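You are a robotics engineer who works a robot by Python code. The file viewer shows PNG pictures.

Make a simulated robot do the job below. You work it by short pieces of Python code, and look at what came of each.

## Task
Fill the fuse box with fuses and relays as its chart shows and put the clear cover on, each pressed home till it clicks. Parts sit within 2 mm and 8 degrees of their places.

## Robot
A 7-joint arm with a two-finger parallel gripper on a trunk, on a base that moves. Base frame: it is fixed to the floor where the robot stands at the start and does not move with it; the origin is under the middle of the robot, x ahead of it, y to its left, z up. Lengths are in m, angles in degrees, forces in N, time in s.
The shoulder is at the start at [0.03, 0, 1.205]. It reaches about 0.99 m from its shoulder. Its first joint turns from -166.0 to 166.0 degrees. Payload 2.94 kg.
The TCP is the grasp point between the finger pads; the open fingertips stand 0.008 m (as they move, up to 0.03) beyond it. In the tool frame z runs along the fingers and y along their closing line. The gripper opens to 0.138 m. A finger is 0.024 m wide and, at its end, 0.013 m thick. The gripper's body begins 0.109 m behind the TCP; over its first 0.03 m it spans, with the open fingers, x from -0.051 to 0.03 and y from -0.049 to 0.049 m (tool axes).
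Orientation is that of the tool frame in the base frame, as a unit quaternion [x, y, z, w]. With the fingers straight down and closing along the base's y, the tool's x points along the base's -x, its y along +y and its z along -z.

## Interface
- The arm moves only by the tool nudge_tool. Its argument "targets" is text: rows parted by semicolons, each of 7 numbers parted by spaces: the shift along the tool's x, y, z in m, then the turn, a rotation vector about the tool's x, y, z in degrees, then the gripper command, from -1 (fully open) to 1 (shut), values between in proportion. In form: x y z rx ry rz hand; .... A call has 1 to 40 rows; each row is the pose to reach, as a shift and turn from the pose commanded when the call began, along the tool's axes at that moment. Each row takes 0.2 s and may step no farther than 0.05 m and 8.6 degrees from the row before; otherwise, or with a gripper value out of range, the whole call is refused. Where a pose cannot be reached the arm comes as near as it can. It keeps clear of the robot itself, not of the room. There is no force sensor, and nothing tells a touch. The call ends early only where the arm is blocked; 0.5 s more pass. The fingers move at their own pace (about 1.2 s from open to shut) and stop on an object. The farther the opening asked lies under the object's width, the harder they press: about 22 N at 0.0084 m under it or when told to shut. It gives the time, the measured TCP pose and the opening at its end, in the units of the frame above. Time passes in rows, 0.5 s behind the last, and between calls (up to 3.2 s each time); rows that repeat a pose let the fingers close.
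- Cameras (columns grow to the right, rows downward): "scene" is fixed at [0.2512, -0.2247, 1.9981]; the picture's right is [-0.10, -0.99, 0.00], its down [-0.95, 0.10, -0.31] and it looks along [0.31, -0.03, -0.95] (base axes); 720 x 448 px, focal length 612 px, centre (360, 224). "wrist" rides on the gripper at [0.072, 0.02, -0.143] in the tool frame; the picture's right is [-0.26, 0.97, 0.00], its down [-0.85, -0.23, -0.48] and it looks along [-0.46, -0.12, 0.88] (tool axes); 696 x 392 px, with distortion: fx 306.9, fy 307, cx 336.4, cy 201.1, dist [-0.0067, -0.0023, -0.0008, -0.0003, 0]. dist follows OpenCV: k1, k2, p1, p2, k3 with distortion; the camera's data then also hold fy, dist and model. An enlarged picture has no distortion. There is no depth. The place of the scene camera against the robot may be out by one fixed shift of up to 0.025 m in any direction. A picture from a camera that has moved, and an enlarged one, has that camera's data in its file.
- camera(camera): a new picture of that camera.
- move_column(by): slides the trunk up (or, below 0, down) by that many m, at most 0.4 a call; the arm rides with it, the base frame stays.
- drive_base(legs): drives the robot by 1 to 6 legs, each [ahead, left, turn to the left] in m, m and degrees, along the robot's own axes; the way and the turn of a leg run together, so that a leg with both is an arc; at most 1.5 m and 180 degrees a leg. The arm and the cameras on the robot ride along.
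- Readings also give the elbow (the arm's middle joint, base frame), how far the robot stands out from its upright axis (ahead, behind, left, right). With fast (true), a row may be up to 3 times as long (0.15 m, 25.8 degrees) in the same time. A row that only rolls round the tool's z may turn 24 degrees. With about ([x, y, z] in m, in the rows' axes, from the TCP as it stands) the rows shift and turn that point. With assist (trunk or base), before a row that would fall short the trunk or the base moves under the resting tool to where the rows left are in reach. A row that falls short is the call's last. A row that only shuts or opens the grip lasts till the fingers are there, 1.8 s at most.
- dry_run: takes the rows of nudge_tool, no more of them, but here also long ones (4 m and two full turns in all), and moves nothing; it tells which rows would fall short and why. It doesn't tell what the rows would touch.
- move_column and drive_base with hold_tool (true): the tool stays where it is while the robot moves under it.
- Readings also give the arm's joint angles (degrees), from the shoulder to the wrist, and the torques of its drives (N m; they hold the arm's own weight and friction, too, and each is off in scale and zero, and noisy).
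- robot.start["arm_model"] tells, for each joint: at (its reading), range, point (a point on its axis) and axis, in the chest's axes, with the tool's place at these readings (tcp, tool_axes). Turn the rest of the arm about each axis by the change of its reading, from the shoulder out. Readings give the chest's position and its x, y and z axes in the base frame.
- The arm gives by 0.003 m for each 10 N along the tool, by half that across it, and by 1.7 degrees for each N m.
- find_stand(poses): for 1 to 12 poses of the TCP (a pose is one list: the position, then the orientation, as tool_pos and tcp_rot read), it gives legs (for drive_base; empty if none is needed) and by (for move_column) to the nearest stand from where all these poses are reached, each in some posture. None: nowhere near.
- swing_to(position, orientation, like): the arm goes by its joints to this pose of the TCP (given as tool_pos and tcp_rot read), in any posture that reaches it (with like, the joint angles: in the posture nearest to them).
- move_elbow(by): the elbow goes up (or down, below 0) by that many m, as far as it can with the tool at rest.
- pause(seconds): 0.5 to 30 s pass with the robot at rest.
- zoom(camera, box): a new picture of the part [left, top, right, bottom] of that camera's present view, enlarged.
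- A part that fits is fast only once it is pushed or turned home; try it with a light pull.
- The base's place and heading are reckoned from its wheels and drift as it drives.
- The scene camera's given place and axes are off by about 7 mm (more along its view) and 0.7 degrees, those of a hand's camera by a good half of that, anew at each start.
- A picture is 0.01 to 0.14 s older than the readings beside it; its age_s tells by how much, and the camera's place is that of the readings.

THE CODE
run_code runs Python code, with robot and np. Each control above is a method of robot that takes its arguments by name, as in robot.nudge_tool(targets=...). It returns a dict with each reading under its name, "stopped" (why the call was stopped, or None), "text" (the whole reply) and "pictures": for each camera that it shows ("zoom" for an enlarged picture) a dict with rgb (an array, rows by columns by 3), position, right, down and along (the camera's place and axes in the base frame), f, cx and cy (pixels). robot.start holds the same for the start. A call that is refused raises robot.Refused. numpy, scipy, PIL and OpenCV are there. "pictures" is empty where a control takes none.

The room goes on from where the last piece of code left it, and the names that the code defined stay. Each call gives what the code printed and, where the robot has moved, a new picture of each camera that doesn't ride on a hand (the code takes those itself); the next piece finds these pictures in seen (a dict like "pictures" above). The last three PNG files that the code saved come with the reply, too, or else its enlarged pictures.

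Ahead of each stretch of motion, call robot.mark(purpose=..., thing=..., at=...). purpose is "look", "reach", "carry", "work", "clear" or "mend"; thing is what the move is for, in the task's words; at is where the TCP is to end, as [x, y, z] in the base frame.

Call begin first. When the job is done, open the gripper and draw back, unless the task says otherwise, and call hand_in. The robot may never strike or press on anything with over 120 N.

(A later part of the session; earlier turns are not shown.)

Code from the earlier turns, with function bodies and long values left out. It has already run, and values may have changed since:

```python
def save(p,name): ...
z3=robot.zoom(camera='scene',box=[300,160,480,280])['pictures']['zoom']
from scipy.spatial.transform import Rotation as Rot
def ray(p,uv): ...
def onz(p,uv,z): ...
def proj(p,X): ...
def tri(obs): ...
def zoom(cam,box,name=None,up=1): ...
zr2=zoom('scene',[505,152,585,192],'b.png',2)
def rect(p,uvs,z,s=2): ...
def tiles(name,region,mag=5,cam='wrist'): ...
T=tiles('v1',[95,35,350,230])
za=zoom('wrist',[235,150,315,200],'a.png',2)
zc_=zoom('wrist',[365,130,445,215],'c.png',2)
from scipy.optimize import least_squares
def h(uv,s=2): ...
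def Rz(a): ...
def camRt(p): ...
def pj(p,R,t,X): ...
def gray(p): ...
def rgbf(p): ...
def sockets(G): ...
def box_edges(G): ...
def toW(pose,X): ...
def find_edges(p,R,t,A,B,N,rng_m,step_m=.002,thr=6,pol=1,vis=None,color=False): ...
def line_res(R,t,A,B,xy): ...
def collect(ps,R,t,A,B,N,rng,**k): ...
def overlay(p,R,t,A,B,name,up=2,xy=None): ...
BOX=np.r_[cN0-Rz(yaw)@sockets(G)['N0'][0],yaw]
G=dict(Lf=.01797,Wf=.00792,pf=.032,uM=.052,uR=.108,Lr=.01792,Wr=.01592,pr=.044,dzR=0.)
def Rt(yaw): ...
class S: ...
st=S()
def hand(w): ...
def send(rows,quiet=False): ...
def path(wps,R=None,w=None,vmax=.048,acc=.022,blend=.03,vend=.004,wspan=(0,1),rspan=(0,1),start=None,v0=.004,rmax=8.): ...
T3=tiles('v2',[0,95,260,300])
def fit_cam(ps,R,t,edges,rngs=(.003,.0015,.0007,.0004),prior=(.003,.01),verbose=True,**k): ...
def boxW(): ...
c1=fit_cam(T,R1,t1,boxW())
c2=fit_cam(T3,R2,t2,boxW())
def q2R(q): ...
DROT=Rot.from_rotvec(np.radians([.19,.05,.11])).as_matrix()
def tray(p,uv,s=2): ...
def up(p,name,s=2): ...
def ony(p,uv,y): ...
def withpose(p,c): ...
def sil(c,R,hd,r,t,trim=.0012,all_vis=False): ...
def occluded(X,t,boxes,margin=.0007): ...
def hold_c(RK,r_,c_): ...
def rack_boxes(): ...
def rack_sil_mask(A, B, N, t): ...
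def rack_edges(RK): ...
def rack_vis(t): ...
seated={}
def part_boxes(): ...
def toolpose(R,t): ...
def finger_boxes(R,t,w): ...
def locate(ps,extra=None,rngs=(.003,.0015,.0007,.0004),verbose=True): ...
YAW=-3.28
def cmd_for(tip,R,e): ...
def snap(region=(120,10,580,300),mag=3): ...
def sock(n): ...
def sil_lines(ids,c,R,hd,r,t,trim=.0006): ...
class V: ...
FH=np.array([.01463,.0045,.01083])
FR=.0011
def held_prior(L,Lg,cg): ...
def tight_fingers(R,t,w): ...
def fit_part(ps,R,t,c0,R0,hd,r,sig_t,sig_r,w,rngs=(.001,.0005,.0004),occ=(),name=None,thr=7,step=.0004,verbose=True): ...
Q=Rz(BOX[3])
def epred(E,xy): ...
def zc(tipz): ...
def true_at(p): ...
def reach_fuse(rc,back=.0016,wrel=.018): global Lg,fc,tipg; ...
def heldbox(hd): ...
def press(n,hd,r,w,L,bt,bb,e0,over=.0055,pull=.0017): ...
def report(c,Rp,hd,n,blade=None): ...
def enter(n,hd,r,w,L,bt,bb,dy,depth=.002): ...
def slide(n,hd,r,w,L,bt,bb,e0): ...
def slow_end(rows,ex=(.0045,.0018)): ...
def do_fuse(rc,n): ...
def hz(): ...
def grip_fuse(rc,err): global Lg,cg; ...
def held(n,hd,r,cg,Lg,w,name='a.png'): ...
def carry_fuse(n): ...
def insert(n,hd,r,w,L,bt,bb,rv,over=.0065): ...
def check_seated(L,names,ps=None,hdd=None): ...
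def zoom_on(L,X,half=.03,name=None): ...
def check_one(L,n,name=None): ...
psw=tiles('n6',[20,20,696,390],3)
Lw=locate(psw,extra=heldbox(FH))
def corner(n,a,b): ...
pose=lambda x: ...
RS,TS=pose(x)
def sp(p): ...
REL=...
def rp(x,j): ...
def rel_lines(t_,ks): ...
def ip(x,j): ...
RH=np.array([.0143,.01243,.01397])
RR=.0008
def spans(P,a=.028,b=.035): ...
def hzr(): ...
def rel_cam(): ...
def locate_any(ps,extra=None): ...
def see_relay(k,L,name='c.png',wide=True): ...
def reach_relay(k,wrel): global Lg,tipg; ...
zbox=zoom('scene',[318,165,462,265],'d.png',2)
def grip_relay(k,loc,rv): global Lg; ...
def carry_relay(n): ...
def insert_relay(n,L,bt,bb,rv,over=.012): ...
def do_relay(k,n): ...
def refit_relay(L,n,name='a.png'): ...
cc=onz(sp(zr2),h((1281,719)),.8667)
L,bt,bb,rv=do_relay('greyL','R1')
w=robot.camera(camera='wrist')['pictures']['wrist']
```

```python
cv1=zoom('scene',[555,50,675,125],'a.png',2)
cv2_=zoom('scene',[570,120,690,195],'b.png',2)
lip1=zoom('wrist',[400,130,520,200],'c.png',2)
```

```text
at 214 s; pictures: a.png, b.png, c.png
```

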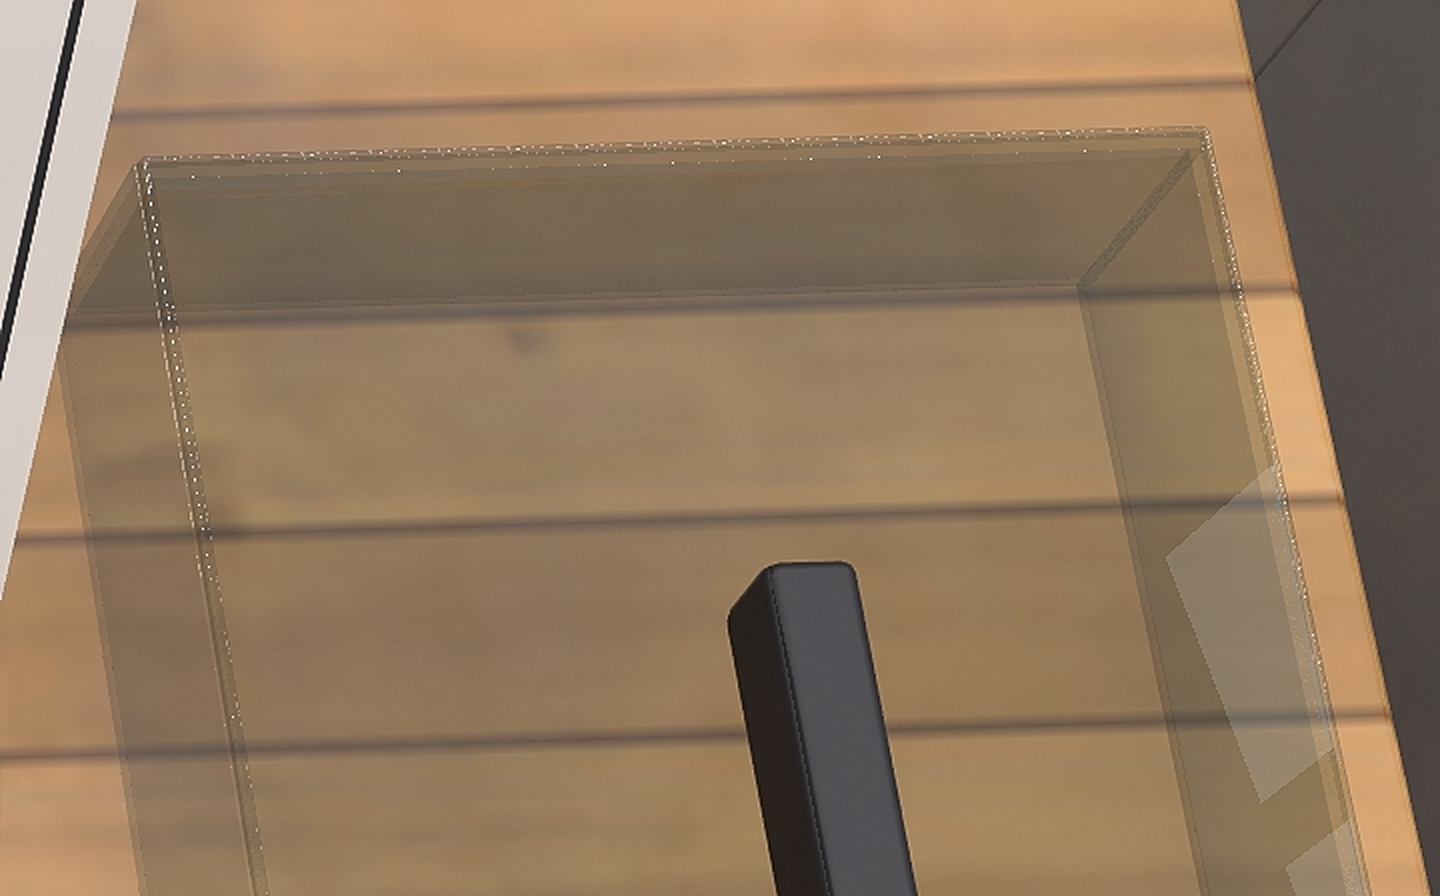

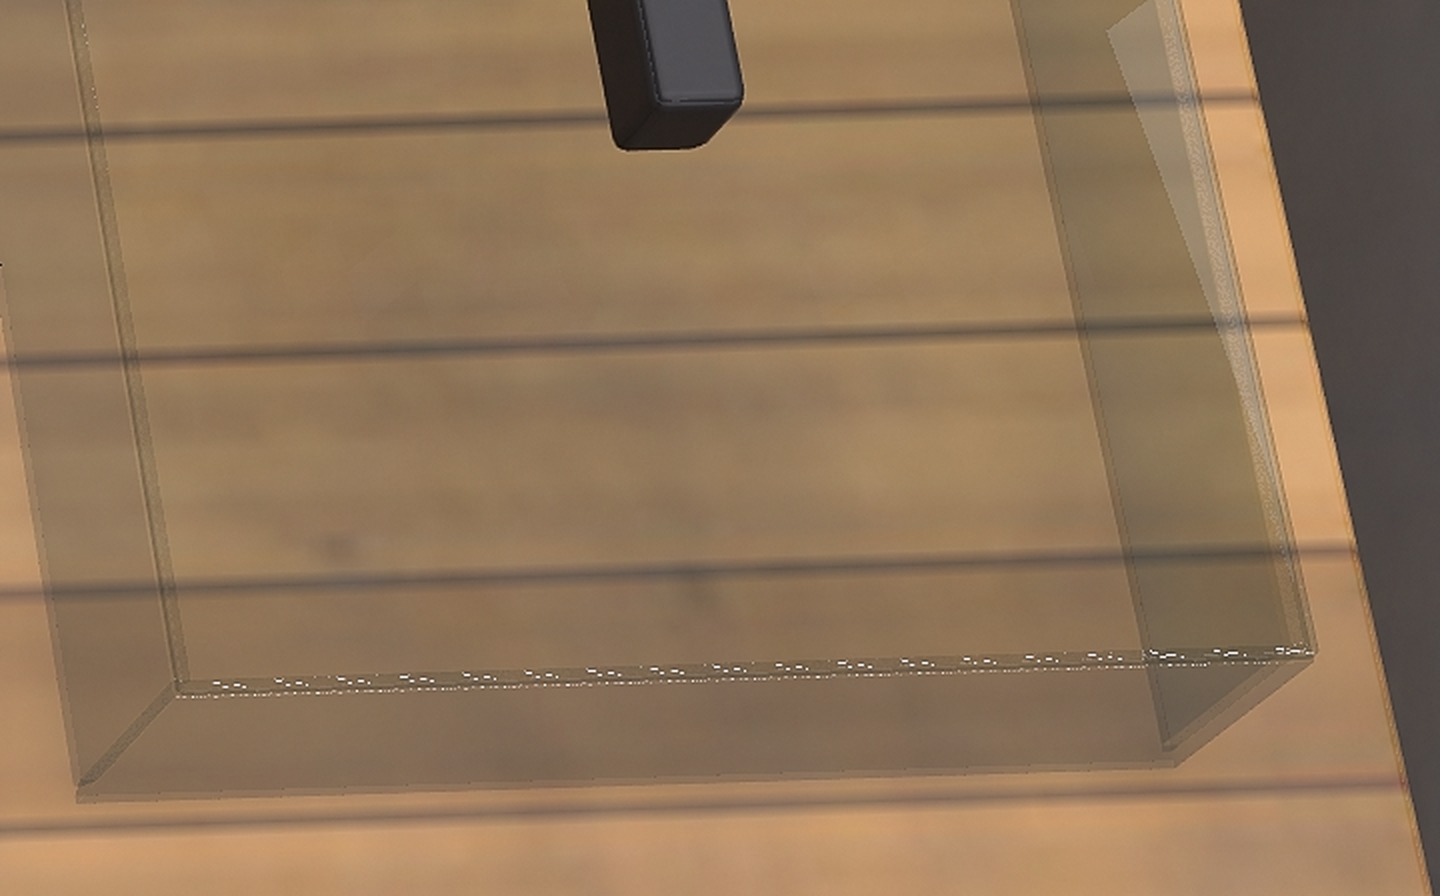

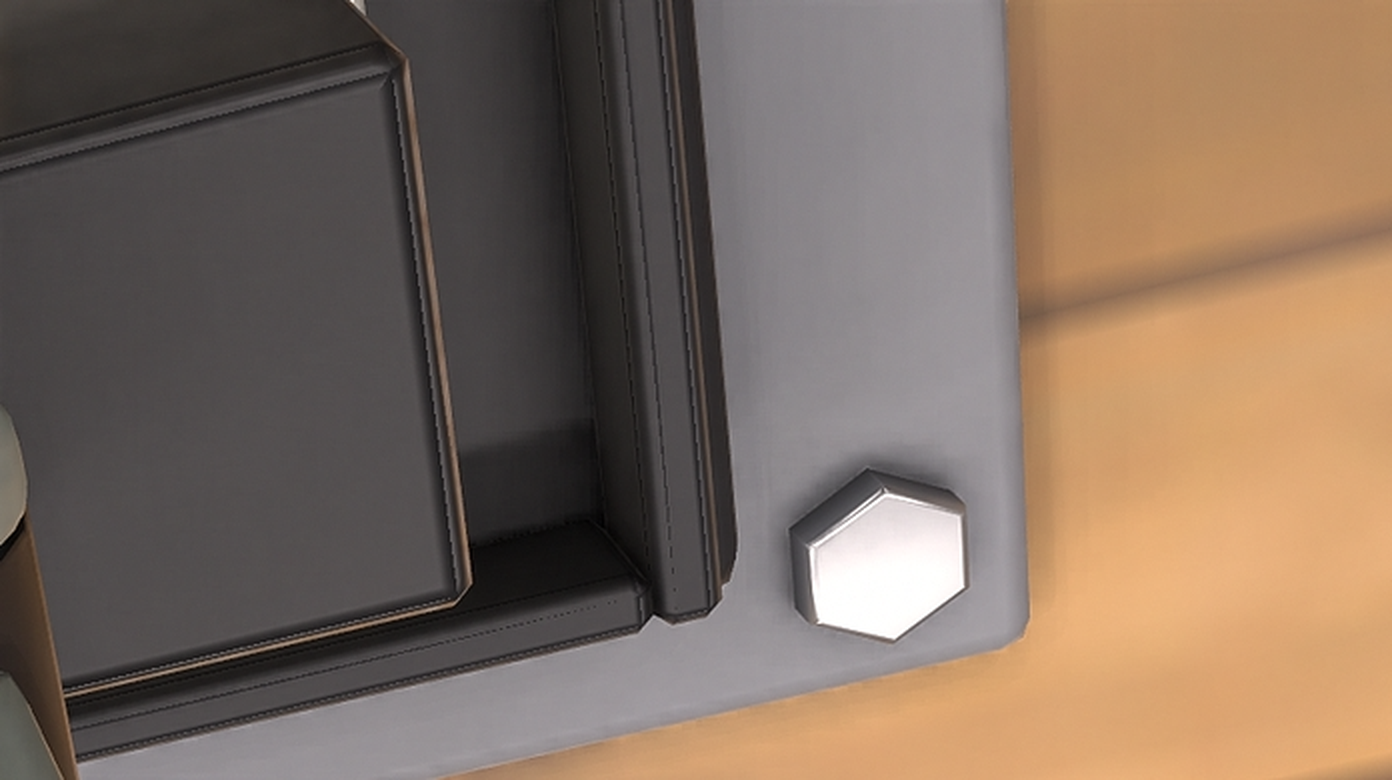

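```python
ZT=.8667
a1,a2=sp(cv1),sp(cv2_)
bl=onz(a2,h((77,802)),ZT);br=onz(a2,h((1176,767)),ZT);print('bottom near',bl.round(4),br.round(4),np.linalg.norm(bl-br))
for z in (.918,.921,.924):
    P=np.array([onz(a2,h((174,697)),z),onz(a2,h((1318,657)),z),onz(a1,h((1208,126)),z),onz(a1,h((138,157)),z)])
    print(z,P[:,:2].round(4).tolist(),P.mean(0).round(4),[(round(np.linalg.norm(P[(i+1)%4]-P[i])*1000,1),round(np.degrees(np.arctan2(*(P[(i+1)%4]-P[i])[1::-1])),2)) for i in range(4)])
for z in (.939,.942,.945):
    P=np.array([onz(a2,h((655,108)),z),onz(a2,h((745,105)),z),onz(a1,h((853,561)),z),onz(a1,h((768,562)),z)])
    print(z,P[:,:2].round(4).tolist(),P.mean(0).round(4),[(round(np.linalg.norm(P[(i+1)%4]-P[i])*1000,1),round(np.degrees(np.arctan2(*(P[(i+1)%4]-P[i])[1::-1])),2)) for i in range(4)])
print('handle base',onz(a2,h((615,152)),.921).round(4),onz(a2,h((704,149)),.921).round(4))
def inbox(X): return ((np.array(X)-BOX[:3])@Q*1000).round(2)
X,e=tri([(withpose(lip1,(L.R,L.t)),h((712,612))),(withpose(za,c1),h((1375,640))),(sp(zbox),h((113,66)))]);print('lip far-left',inbox(X),e)
for n,uv in [('fl',(112,66)),('fr',(1224,29)),('nr',(1303,815)),('nl',(129,853))]: print(n,inbox(onz(sp(zbox),h(uv),X[2])))
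up(T3[1],'a.png');up(T3[5],'b.png');up(T[0],'c.png')
```

```text
bottom near [ 0.6461 -0.6895  0.8667] [ 0.6353 -0.8726  0.8667] 0.18344214686837448
0.918 [[0.6441, -0.6869], [0.634, -0.87], [0.8839, -0.8847], [0.8946, -0.7024]] [ 0.7642 -0.786   0.918 ] [(np.float64(183.3), np.float64(-93.16)), (np.float64(250.3), np.float64(-3.38)), (np.float64(182.6), np.float64(86.66)), (np.float64(250.9), np.float64(176.46))]
0.921 [[0.643, -0.6856], [0.6329, -0.8681], [0.8822, -0.8828], [0.8928, -0.7011]] [ 0.7627 -0.7844  0.921 ] [(np.float64(182.8), np.float64(-93.16)), (np.float64(249.7), np.float64(-3.38)), (np.float64(182.1), np.float64(86.66)), (np.float64(250.2), np.float64(176.46))]
0.924 [[0.6419, -0.6843], [0.6319, -0.8663], [0.8804, -0.881], [0.891, -0.6997]] [ 0.7613 -0.7828  0.924 ] [(np.float64(182.3), np.float64(-93.16)), (np.float64(249.0), np.float64(-3.38)), (np.float64(181.6), np.float64(86.66)), (np.float64(249.5), np.float64(176.46))]
0.939 [[0.7292, -0.7755], [0.7284, -0.7899], [0.7968, -0.7942], [0.7979, -0.7803]] [ 0.7631 -0.785   0.939 ] [(np.float64(14.5), np.float64(-93.18)), (np.float64(68.6), np.float64(-3.54)), (np.float64(13.9), np.float64(85.5)), (np.float64(68.9), np.float64(175.95))]
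0.942 [[0.7278, -0.7739], [0.727, -0.7883], [0.7953, -0.7925], [0.7963, -0.7787]] [ 0.7616 -0.7834  0.942 ] [(np.float64(14.5), np.float64(-93.18)), (np.float64(68.4), np.float64(-3.54)), (np.float64(13.9), np.float64(85.5)), (np.float64(68.7), np.float64(175.95))]
0.945 [[0.7264, -0.7723], [0.7256, -0.7867], [0.7937, -0.7909], [0.7948, -0.7771]] [ 0.7601 -0.7817  0.945 ] [(np.float64(14.4), np.float64(-93.18)), (np.float64(68.2), np.float64(-3.54)), (np.float64(13.8), np.float64(85.5)), (np.float64(68.5), np.float64(175.95))]
handle base [ 0.7302 -0.7767  0.921 ] [ 0.7294 -0.7913  0.921 ]
lip far-left [ 91.71 121.52  -9.29] [np.float64(0.00017376362104697498), np.float64(0.00012588083114392325), np.float64(0.00029515573707927486)]
fl [ 91.51 121.95  -9.29]
fr [  91.66 -119.22   -9.29]
nr [ -84.74 -121.38   -9.29]
nl [-84.07 121.67  -9.29]
at 214 s; pictures: a.png, b.png, c.png
```

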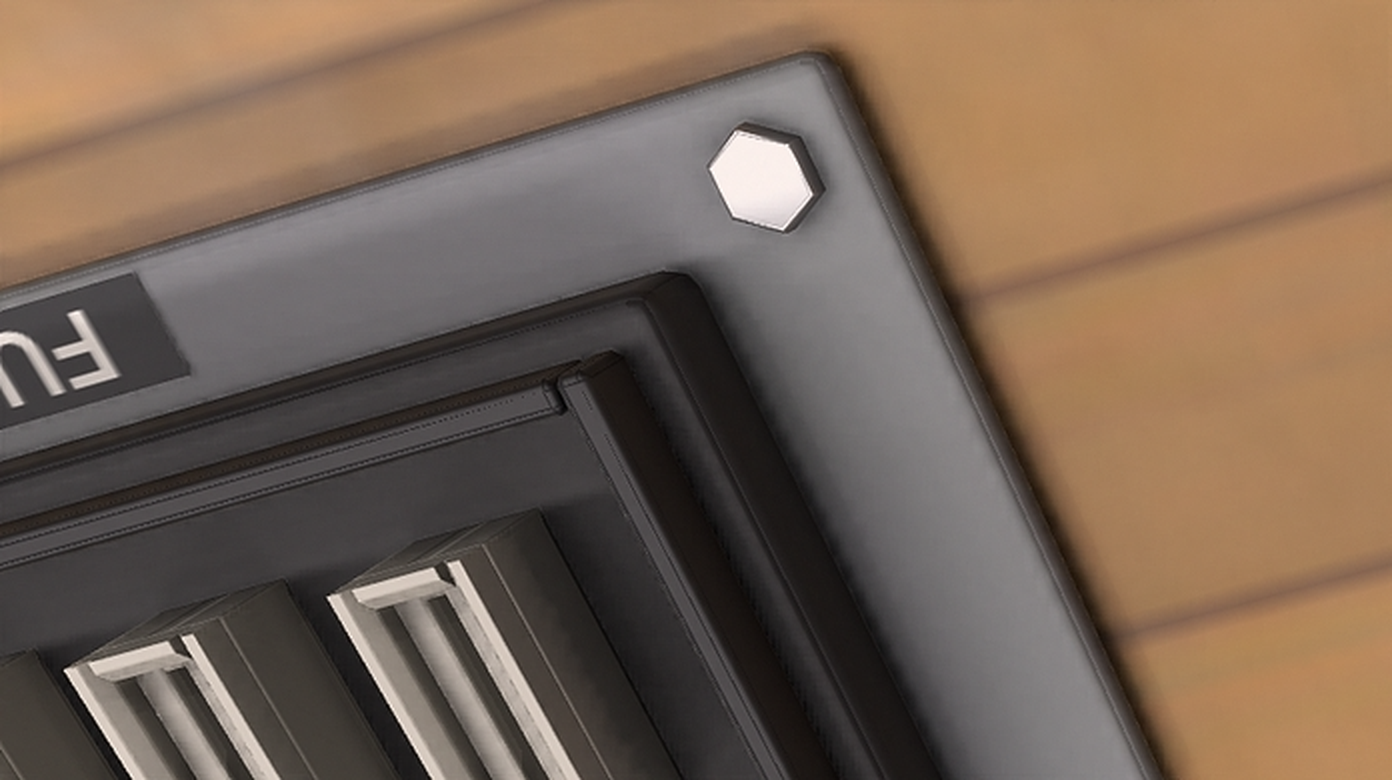

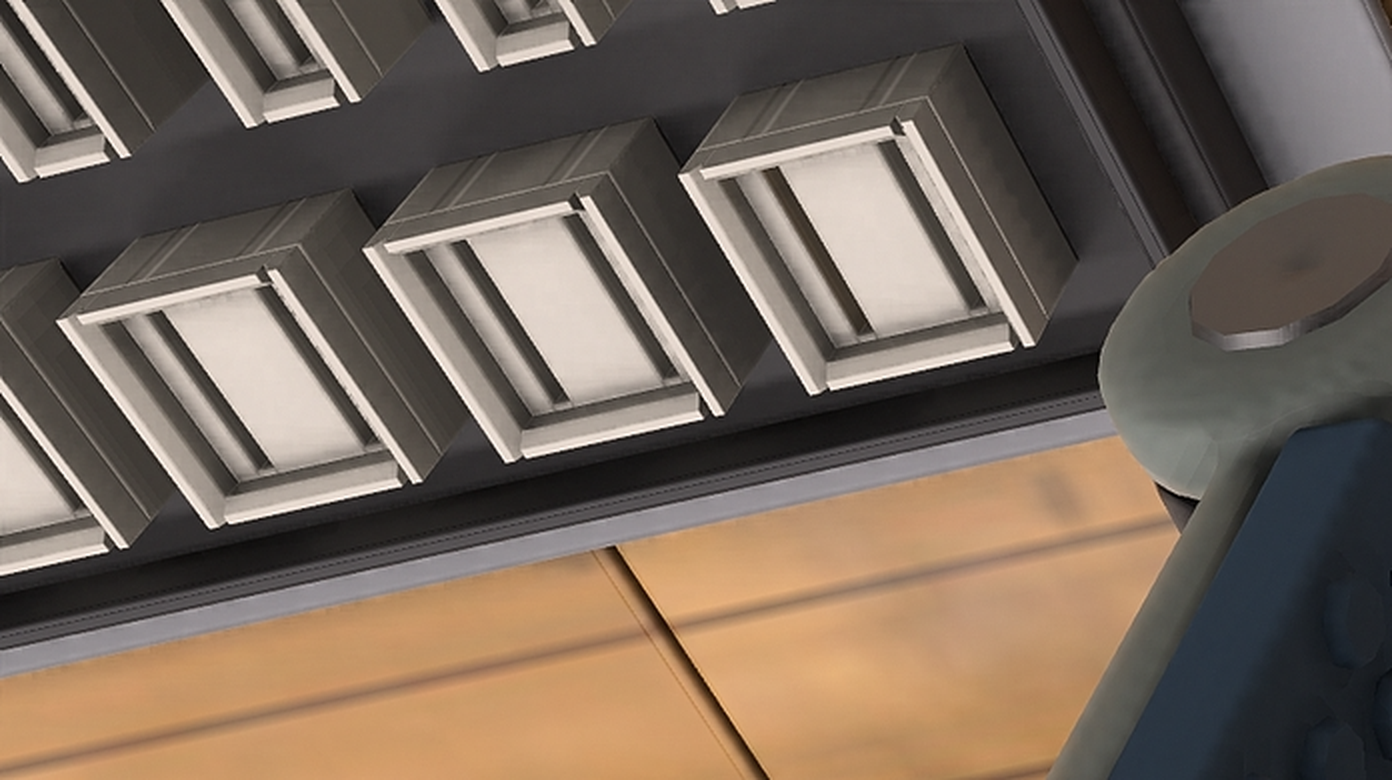

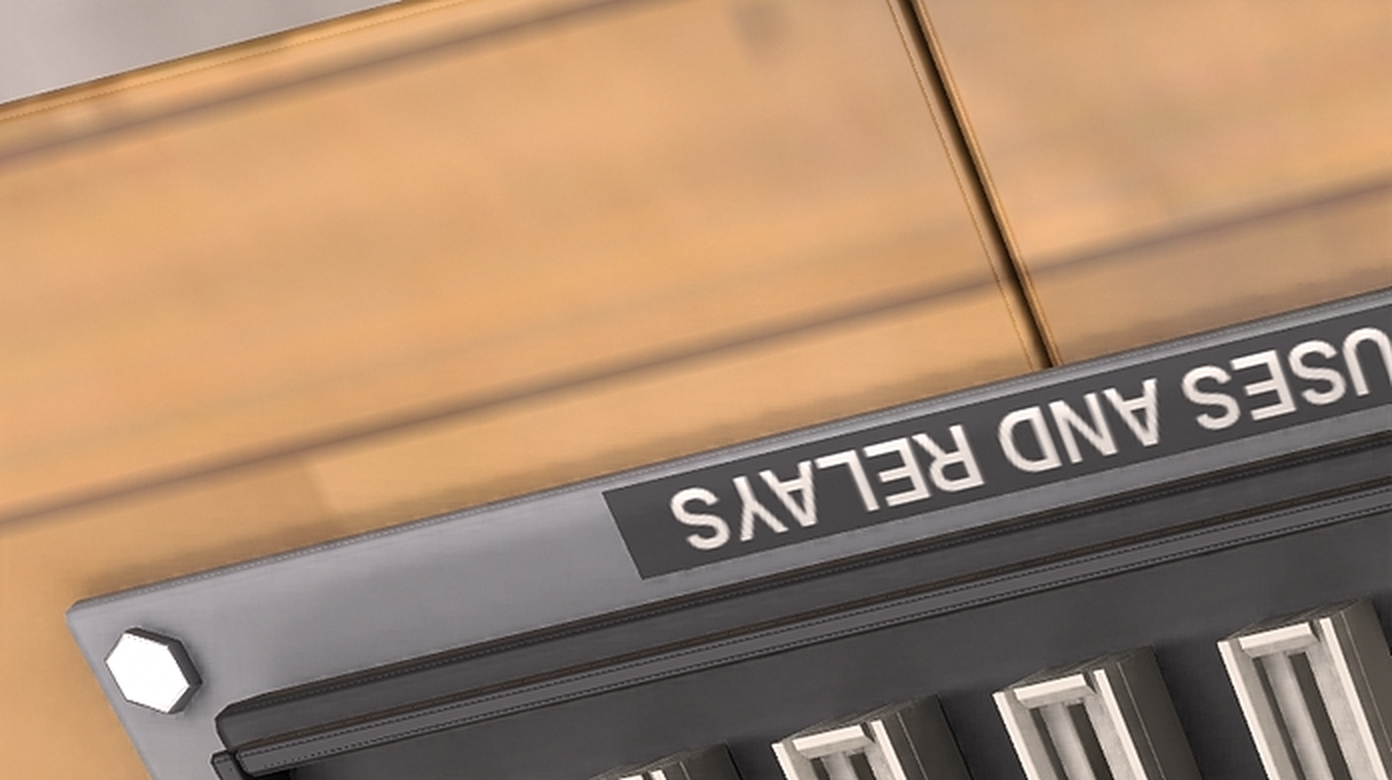

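```python
# bolts (top centres) give the plate's middle
Xb,e=tri([(withpose(lip1,(L.R,L.t)),h((888,563))),(sp(z3),(76,41)),(withpose(zc_,c1),h((20,547)))]);print('bolt',inbox(Xb),e)
Xb2,e=tri([(withpose(T3[1],c2),h((761,180))),(sp(z3),(82,406))]);print('bolt2',inbox(Xb2),e)
print([inbox(onz(sp(z3),uv,Xb[2])).tolist() for uv in [(76,41),(600,24),(633,387),(82,406)]])
print('nearR v1',inbox(onz(withpose(T[0],c1),h((146,672)),Xb[2])),'nearL v2',inbox(onz(withpose(T3[1],c2),h((761,180)),Xb[2])))
# ledge block and lip: fit silhouettes against the grey plate
vsb=[(T,c1[0],c1[1]),(T3,c2[0],c2[1]),([z3,zbox],RS,TS),(psw,Lw.R,Lw.t),(L.ps+[lip1],L.R,L.t)]
pv2=withpose(T3[1],c2)
for z in (-.009,-.017,-.018,-.029,-.03):
    print(z,[inbox(onz(pv2,h(uv),BOX[2]+z)).tolist() for uv in [(581,377),(618,355),(645,301),(692,276),(1030-420,0)][:4]])
def lipbox(x): return toW(BOX,[x[0],x[1],x[4]-.006])[0],Q,np.array([x[2],x[3],.006])
x=np.array([.0038,0,.088,.1215,-.0093])
for rng in (.0008,.0005):
    obs=[]
    for ps_,R_,t_ in vsb:
        c,Rp,hd=lipbox(x);ids=[k for k in sil(c,Rp,hd,.001,t_) if k[0]<2 and k[2]==1]
        A,B,N=sil_lines(ids,c,Rp,hd,.001,t_,trim=.008);bx=part_boxes()
        i,xy,m=collect(ps_,R_,t_,A,B,N,rng,pol=-1,thr=15,step_m=.003,vis=lambda X,t,ix:~occluded(X,t,bx,.003));obs.append((R_,t_,ids,i,xy))
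    print([[(o[2][k][:2],int((o[3]==k).sum())) for k in range(len(o[2]))] for o in obs])
    def f(x):
        o=[]
        for R_,t_,ids,i,xy in obs:
            A,B,N=sil_lines(ids,*lipbox(x),.001,t_,trim=.008);o.append(line_res(R_,t_,A[i],B[i],xy))
        return np.r_[np.concatenate(o)*1000,(x[2]-.088)*1000,x[1]*1000]
    s=least_squares(f,x,loss='cauchy',f_scale=.08,x_scale=1e-3);x=s.x;print(len(s.fun),np.median(abs(s.fun)).round(3),(x*1000).round(2))
```

```text
bolt [103.11 138.94 -29.52] [np.float64(0.0003498292038004929), np.float64(0.0002700946501512179), np.float64(0.00010413147474809297)]
bolt2 [-94.88 138.8  -29.91] [np.float64(9.684814519547944e-05), np.float64(9.684814519562496e-05)]
[[103.4, 138.93, -29.52], [103.34, -139.07, -29.52], [-95.09, -138.92, -29.52], [-94.88, 138.75, -29.52]]
nearR v1 [ -95.06 -139.18  -29.52] nearL v2 [-95.01 139.02 -29.52]
-0.009 [[-83.1, 121.03, -9.0], [-84.21, 125.99, -9.0], [-88.65, 131.54, -9.0], [-89.74, 137.57, -9.0]]
-0.017 [[-82.05, 116.37, -17.0], [-83.19, 121.46, -17.0], [-87.73, 127.14, -17.0], [-88.85, 133.32, -17.0]]
-0.018 [[-81.92, 115.79, -18.0], [-83.06, 120.89, -18.0], [-87.62, 126.59, -18.0], [-88.74, 132.79, -18.0]]
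-0.029 [[-80.46, 109.38, -29.0], [-81.64, 114.65, -29.0], [-86.36, 120.55, -29.0], [-87.52, 126.95, -29.0]]
-0.03 [[-80.33, 108.8, -30.0], [-81.52, 114.08, -30.0], [-86.24, 120.0, -30.0], [-87.4, 126.42, -30.0]]
[[((0, -1), 0), ((1, 1), 69)], [((0, -1), 13), ((1, 1), 0)], [((0, 1), 1), ((0, -1), 3), ((1, 1), 150)], [((0, 1), 0), ((0, -1), 0), ((1, 1), 0)], [((0, 1), 10), ((0, -1), 0), ((1, 1), 10), ((1, -1), 0)]]
258 0.037 [  3.87   1.34  88.   119.86  -7.84]
[[((0, -1), 16), ((1, 1), 69)], [((0, -1), 14), ((1, 1), 16)], [((0, 1), 1), ((0, -1), 104), ((1, 1), 146)], [((0, 1), 0), ((0, -1), 34), ((1, 1), 4)], [((0, 1), 8), ((0, -1), 0), ((1, 1), 10), ((1, -1), 0)]]
424 0.043 [  3.9    1.29  88.   119.93  -7.91]
at 214 s; pictures: none, as the robot has not moved
```

```python
p0=st.p-[0,0,.0016]
pe=np.array([.675,-.30,1.065])
robot.mark(purpose='clear',thing=st.thing,at=true_at(pe))
send([(p0,st.R,st.w),(p0,st.R,.031)],quiet=True)
send(path([[p0[0],p0[1],1.01],pe],Rt(YAW),.034,blend=.04,wspan=(.4,1),vend=.006))
r0=st.r
robot.mark(purpose='reach',thing='clear cover',at=[.767,-.789,.937])
r=robot.drive_base(legs=[[0,-.27,0]]);print(r['text']);st.r=r
print(r0['tool_pos'],r0['robot x, y, heading'],r0['chest position'])
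w=robot.camera(camera='wrist')['pictures']['wrist']; save(w,'d.png')
```

```text
t 216.8 cmd [ 0.675 -0.3    1.065] meas [0.6748, -0.302, 1.0644] [0.028, 1.0, 0.0, -0.001] w 0.0332 tq [-0.64, -15.22, 0.35, -7.18, 0.13, 0.07, 0.07] stopped None
time_s: 219.6
tool_pos: [0.6742, -0.5693, 1.0637]
tcp_rot: [0.028, 1.0, 0.0, -0.002]
gripper_width: 0.0332
joint angles: [23.9, 25.8, 20.6, 102.2, -11.1, 54.1, 4.6]
joint torques: [-0.99, -15.66, 0.62, -6.81, 0.06, -0.02, 0.1]
elbow: [0.3708, -0.5731, 1.5134]
trunk travel left (down, up): [-0.425, 0.029]
robot x, y, heading: [0.1664, -0.508, 0.1]
stands out: [0.559, 0.283, 0.283, 0.283]
chest position: [0.166, -0.5058, 1.2034]
chest axes: [[1.0, 0.0013, 0.0], [-0.0013, 1.0, 0.0003], [0.0, -0.0003, 1.0]]
[0.6748, -0.302, 1.0644] [0.1707, -0.2385, 0.1] [0.1671, -0.2375, 1.2043]
at 220 s; pictures: scene, d.png
```

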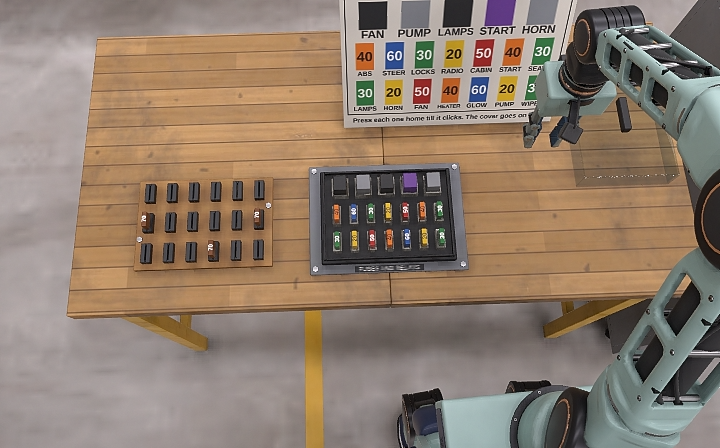

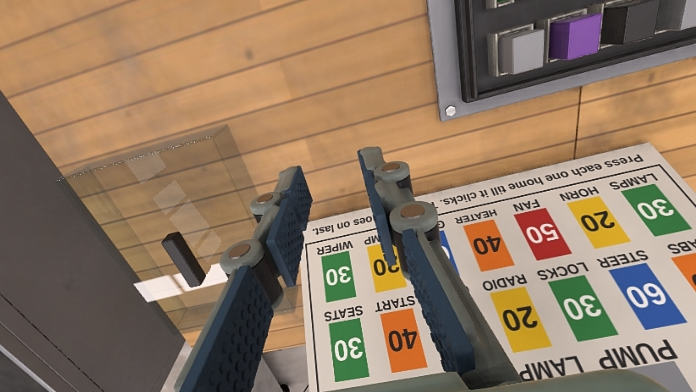

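```python
zs=[zoom('scene',[325,170,390,215]),zoom('scene',[385,170,450,215]),zoom('scene',[325,198,390,256]),zoom('scene',[385,198,450,256])]
zall=zoom('scene',[312,160,468,268],'d.png',2)
S_=sockets(G);rim=[(sock(m)-[0,0,.009],Rz(BOX[3]),np.array([S_[m][1],S_[m][2],.0095])) for m in S_]
for n in sorted(seated):
    hd=seated[n];c0=sock(n)+Q@np.array([.0003,0,0])+[0,0,-.005+hd[2]]
    occ=[b for b in part_boxes() if np.linalg.norm(b[0]-c0)>.005]
    c,Rp=fit_part(zs,RS,TS,c0,Q,hd,FR if hd is FH else RR,np.array([.0001,.0001,.002]),np.array([.2,.2,.3]),None,rngs=(.0008,.0005),occ=occ+rim,verbose=False)
    print(n,(Q.T@(c-c0)*1000).round(1),end=' | ')
print()
zb2=zoom('wrist',[425,40,565,125],'a.png',2)
zh1=zoom('wrist',[130,220,250,300],'b.png',2)
```

```text
M0 [ 0.  -0.1  0.5] | M1 [ 0.  -0.1  0.3] | M2 [0.  0.  0.5] | M3 [-0.  -0.1  0.3] | M4 [-0.  -0.2  0.2] | M5 [-0.  -0.1  0.2] | M6 [-0.  -0.1  0.2] | N0 [ 0.  -0.1 -0.3] | N1 [0.  0.  0.3] | N2 [ 0.  -0.   0.4] | N3 [-0.  -0.1  0.6] | N4 [-0.1 -0.2  0.3] | N5 [-0.  -0.1  0.2] | N6 [-0.1 -0.2 -1.1] | R0 [ 0.  -0.1 -0.5] | R1 [-0.  -0.   0.5] | R2 [ 0.  -0.   0.6] | R3 [-0.  -0.   0.7] | R4 [0.  0.  0.4] |
at 220 s; pictures: d.png, a.png, b.png
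```

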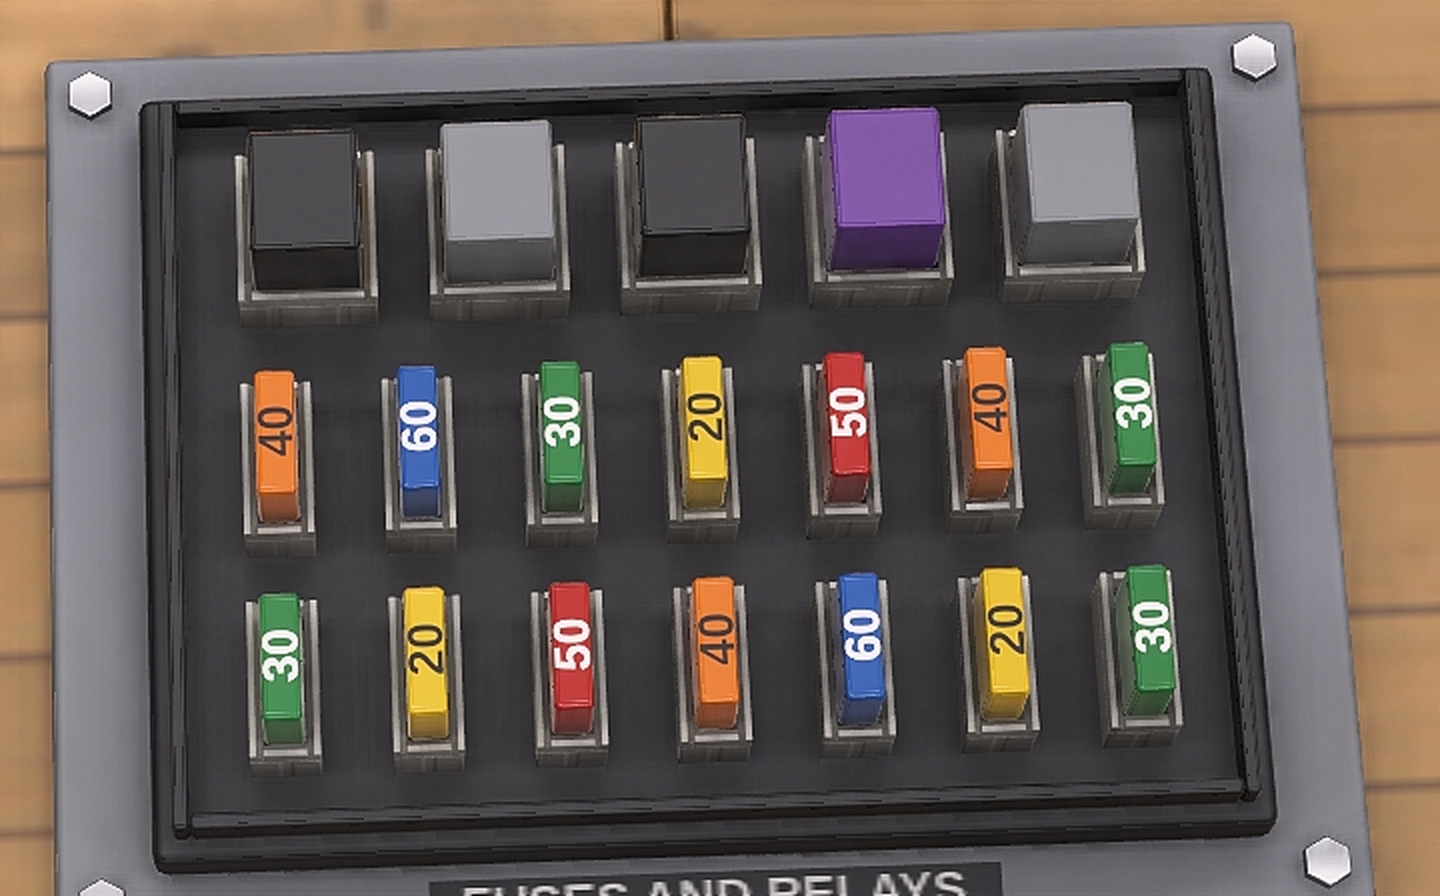

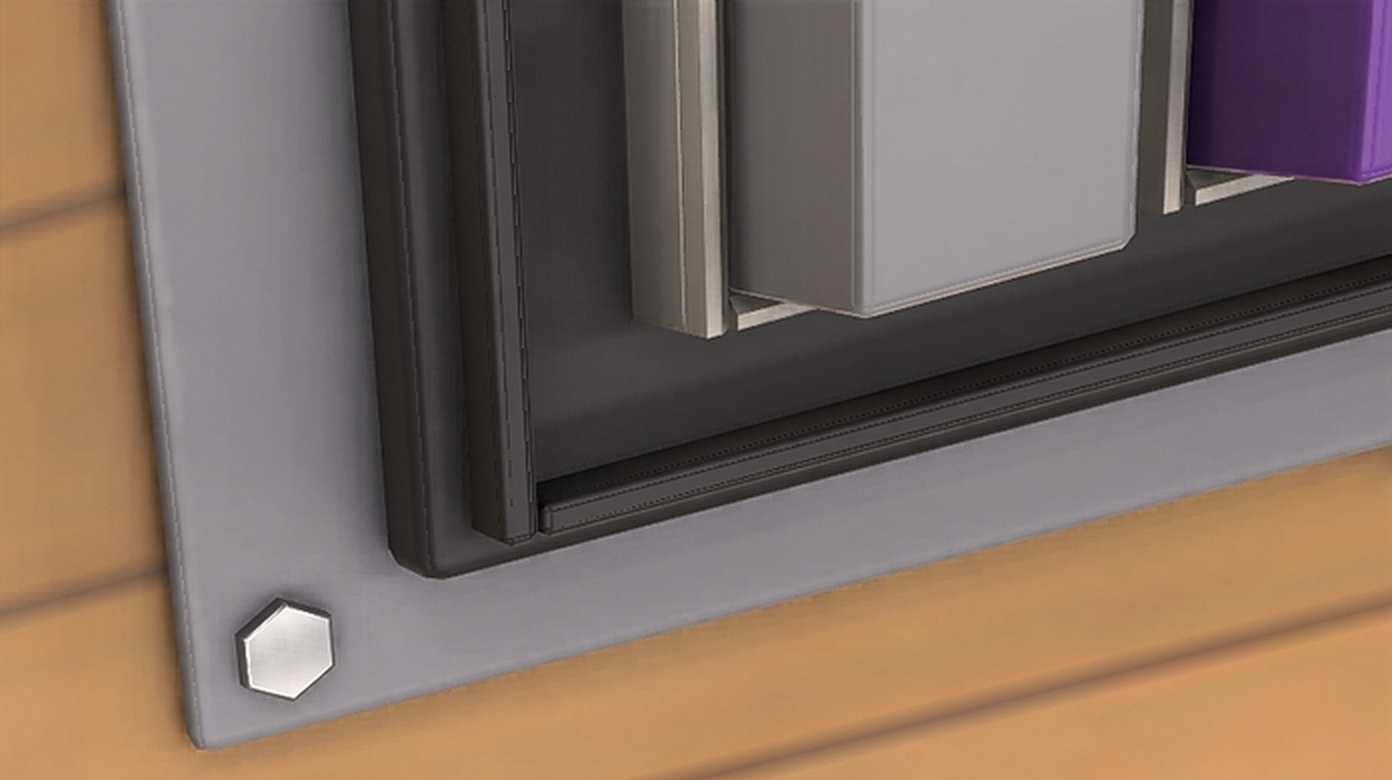

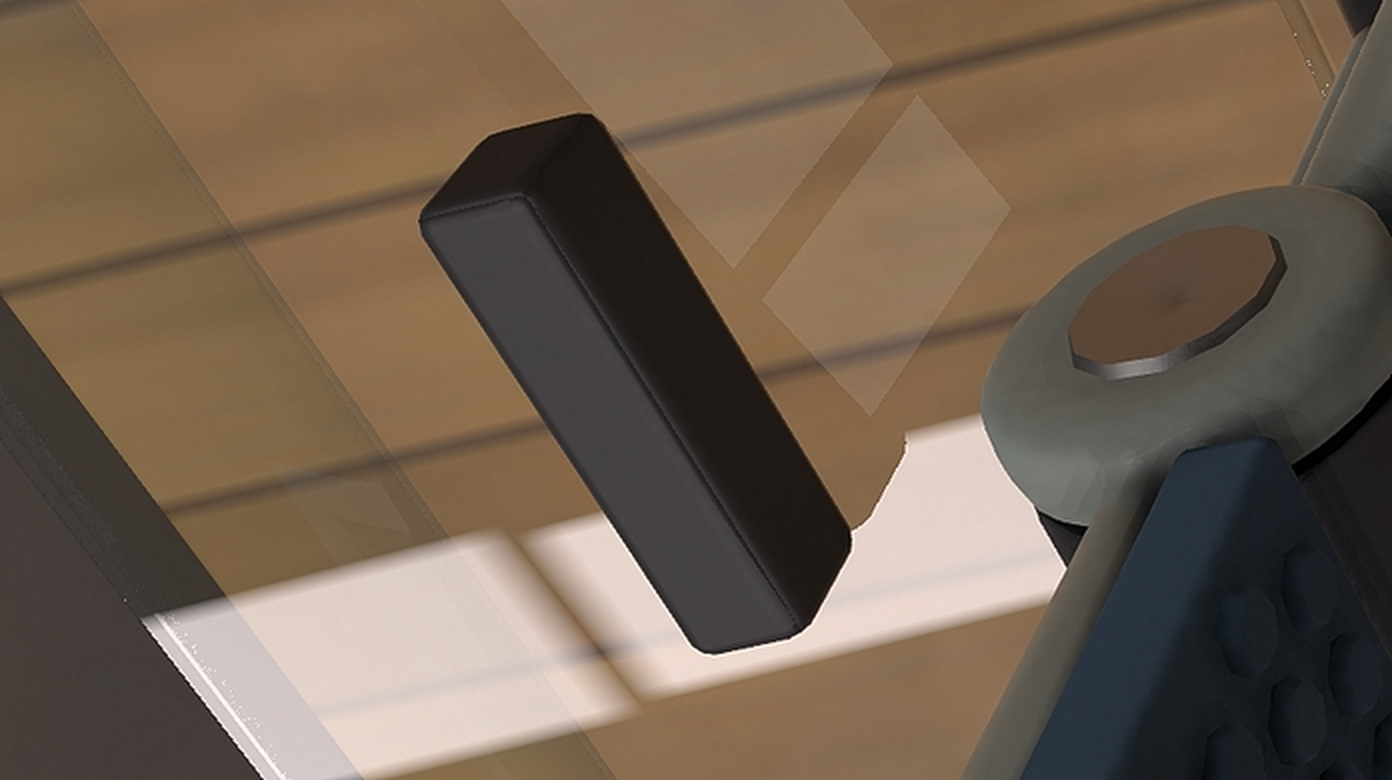

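```python
Rg,tg=camRt(zb2);R0=Rg@DROT
cor=[(h((288,654)),toW(BOX,[.1032,-.139,-.0296])[0]),(h((709,338)),corner('R4',1,-1)),(h((1166,214)),corner('R3',1,-1))]
f=lambda x:np.r_[np.concatenate([pj(zb2,R0,tg+x,X)[0]-uv for uv,X in cor]),(x[2]-.0012)/.002]
s=least_squares(f,np.zeros(3),x_scale=1e-3);print(s.x*1000,s.fun.round(1));st.dt=s.x.copy()
st.p=st.p+[-.001,-.268,0]
psb=tiles('afterdrive',[420,0,696,125],4)
Ld=locate(psb)
HH=np.array([.035,.007,.01]);x=np.r_[.7669,-.7889,.9315,np.radians(-3.35),HH,.002,0,0,0]
vsh=[([cv1,cv2_],RS,TS),([zh1],Ld.R,Ld.t)]
def hb(x): return np.array([x[0],x[1],x[2]-x[6]]),Rz(x[3]),x[4:7],x[7]
for rng in (.004,.002,.001,.0005):
    obs=[]
    for ps_,R_,t_ in vsh:
        c,Rp,hd,r_=hb(x);ids=sil(c,Rp,hd,r_,t_);A,B,N=sil_lines(ids,c,Rp,hd,r_,t_)
        i,xy,m=collect(ps_,R_,t_,A,B,N,rng,pol=-1,thr=10,step_m=.001);obs.append((R_,t_,ids,i,xy))
    def f(x):
        o=[]
        for j,(R_,t_,ids,i,xy) in enumerate(obs):
            t2_=t_+(x[8:11] if j else 0)
            A,B,N=sil_lines(ids,*hb(x),t2_);o.append(line_res(R_,t2_,A[i],B[i],xy))
        return np.r_[np.concatenate(o)*1000,x[8:11]*200,(x[7]-.0015)*200]
    s=least_squares(f,x,loss='cauchy',f_scale=max(.08,rng*200),x_scale=1e-3);x=s.x;print(len(s.fun),np.median(abs(s.fun)).round(3),x[:3].round(4),np.degrees(x[3]).round(2),(x[4:]*1000).round(2))
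HX=x.copy()
zc1=zoom('wrist',[150,105,270,173],'a.png',2);zc2=zoom('wrist',[40,135,160,203],'b.png',2)
```

```text
[ 3.54168039 -1.14740147  0.15320212] [ 0.2 -0.2 -0.1  0.2 -0.1 -0.1 -0.5]
loc n 173 0 med 0.015 inl 0.99 drot [-0.08 -0.19 -0.07] dt [ 3.2 -0.2  1.8] | tip [ 0.672  -0.5708  1.0442] e [-1.97 -2.81  9.21] er [-0.42  0.09  0.07]
314 0.028 [ 0.7647 -0.7866  0.9367] -3.37 [34.02  7.1   8.78  0.25 -0.45  0.5  -0.23]
391 0.028 [ 0.7646 -0.7865  0.9368] -3.39 [34.03  7.11  8.64  0.16 -0.39  0.37 -0.28]
392 0.026 [ 0.7646 -0.7865  0.9367] -3.39 [34.03  7.11  8.62  0.13 -0.4   0.38 -0.29]
327 0.02 [ 0.7647 -0.7866  0.9366] -3.36 [34.1   7.16  8.64  0.25 -0.41  0.42 -0.25]
at 220 s; pictures: a.png, b.png
```

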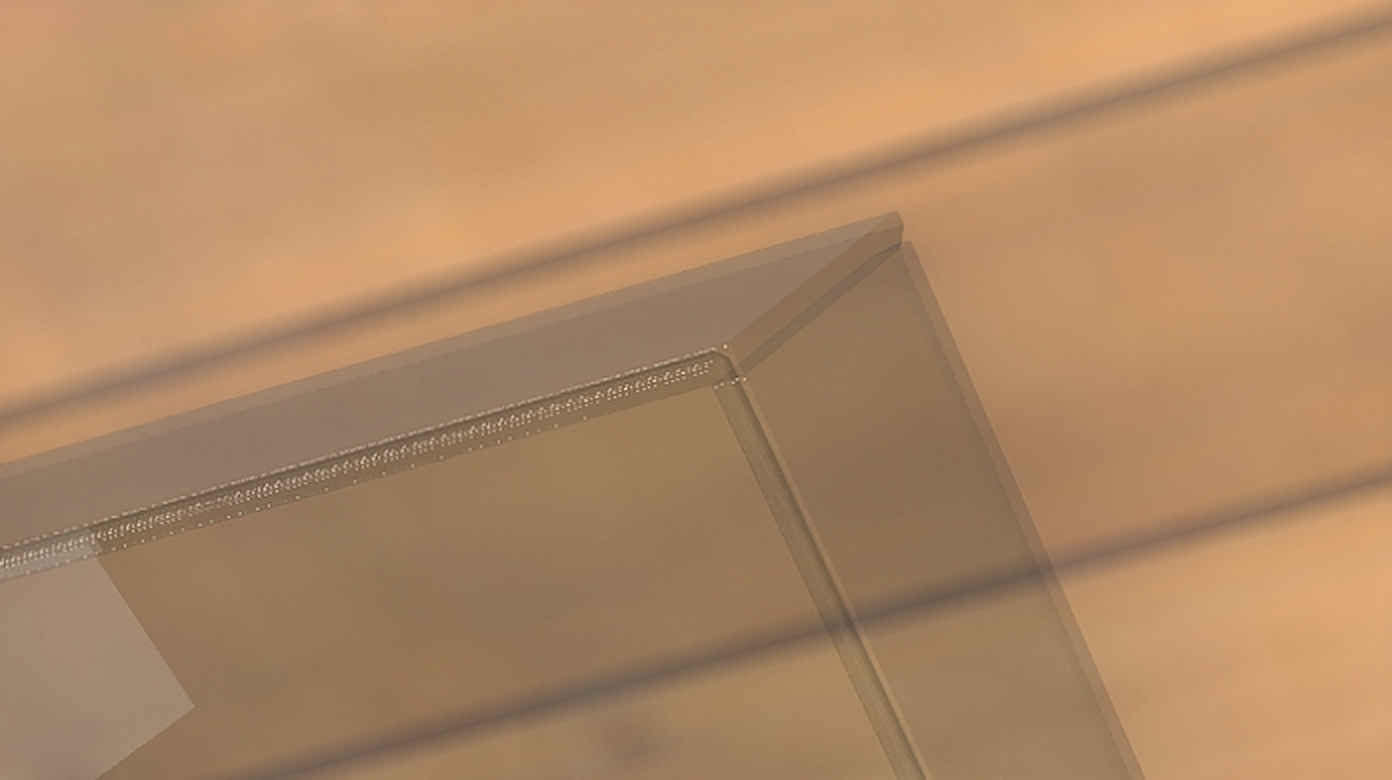

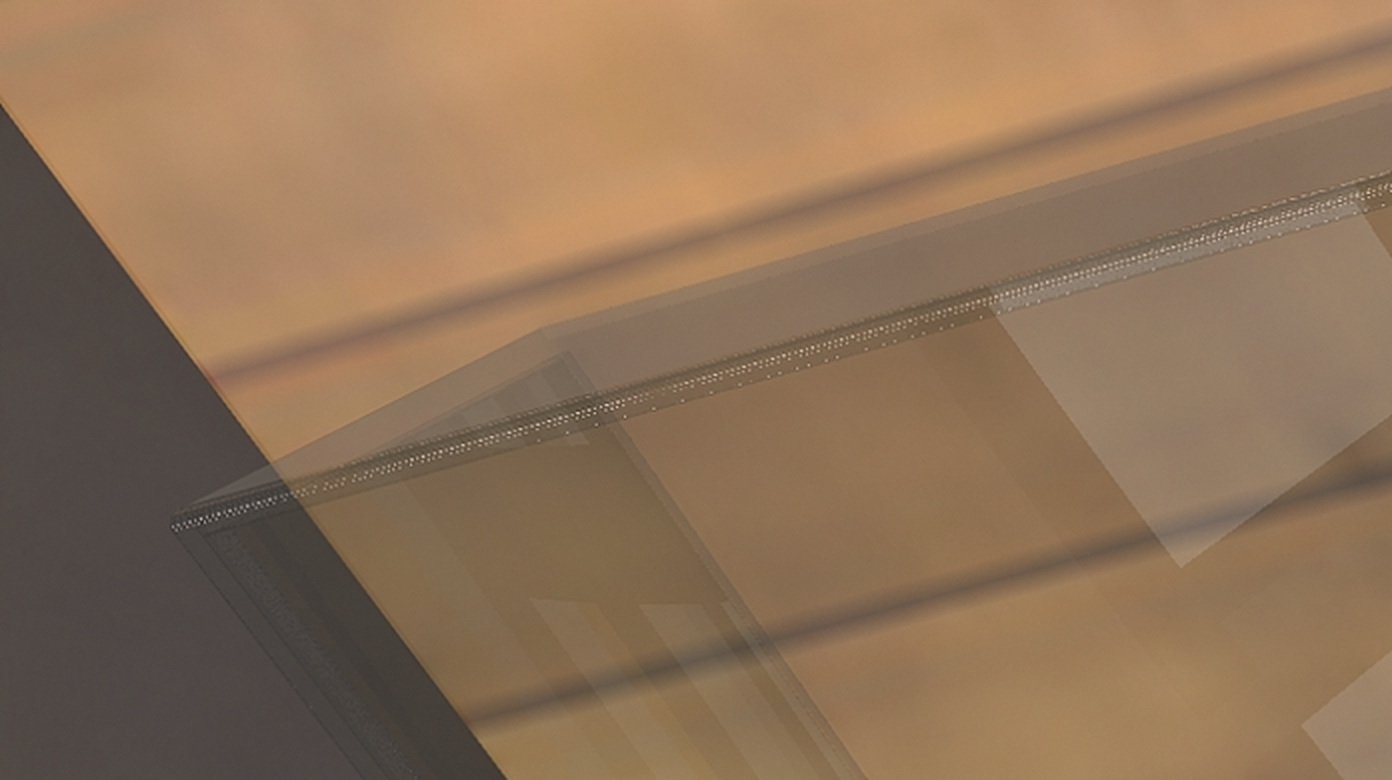

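```python
pa=withpose(zc1,(Ld.R,Ld.t));pb=withpose(zc2,(Ld.R,Ld.t))
for n,o in [('top NL',[(pa,h((725,346))),(a2,h((174,697)))]),('top NR',[(pb,h((170,520))),(a2,h((1318,657)))]),('bot NL',[(pa,h((899,211))),(a2,h((77,802)))]),('bot NR',[(pb,h((543,327))),(a2,h((1176,767)))])]:
    X,e=tri(o);print(n,X.round(4),np.round(e,4),((X-np.r_[HX[:2],0])@Rz(HX[3])*1000).round(1))
def dry(rows):
    txt='; '.join(' '.join('%.5f'%v for v in st.R.T@(np.array(p)-st.p))+' '+' '.join('%.3f'%v for v in np.degrees(Rot.from_matrix(st.R.T@R).as_rotvec()))+' 0' for p,R,w in rows)
    return robot.dry_run(targets=txt)['text']
bc=toW(BOX,[.004,0,0])[0];print(bc)
for sg in (1,-1):
    print(sg,dry([([.766,-.784,1.0],Rt(YAW),0),([.766,-.784,.942],Rt(YAW),0),([.766,-.784,1.01],Rt(YAW),0),([.61,-.72,1.04],Rt(YAW),0),([.60,-.5,1.04],Rt(YAW+sg*60),0),([bc[0],bc[1],1.04],Rt(YAW+sg*90),0),([bc[0],bc[1],.945],Rt(YAW+sg*90),0)]))
print([ (round(float(np.degrees(np.arctan2(-l[1][1,0],-l[1][0,0])))),l[3]['joint angles']) for l in st.log[-40:] if abs(l[1][1,0])>.3][:6])
```

```text
top NL [ 0.6458 -0.6891  0.9138] [0.0003 0.0003] [-124.4   90.3  913.8]
top NR [ 0.6349 -0.8711  0.9167] [0.0005 0.0005] [-124.6  -92.   916.7]
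bot NL [ 0.646  -0.6894  0.8669] [0.0001 0.0001] [-124.2   90.   866.9]
bot NR [ 0.6348 -0.8716  0.8687] [0.0002 0.0002] [-124.7  -92.5  868.7]
[ 0.61732035 -0.30924845  0.90504353]
1 every row is in reach
-1 every row is in reach
[(-39, [41.6, 39.9, 5.2, 107.4, -6.0, 33.2, 6.7]), (-39, [41.3, 39.7, 5.2, 107.7, -6.0, 33.1, 6.9]), (26, [57.2, 47.8, 18.4, 93.3, -20.2, 42.4, -55.1]), (26, [57.1, 47.6, 18.4, 93.7, -20.2, 42.2, -54.9]), (-58, [37.5, 52.9, 2.0, 79.5, -2.5, 47.8, 23.1]), (-58, [37.3, 52.8, 2.0, 79.7, -2.5, 47.7, 23.2])]
at 220 s; pictures: scene
```

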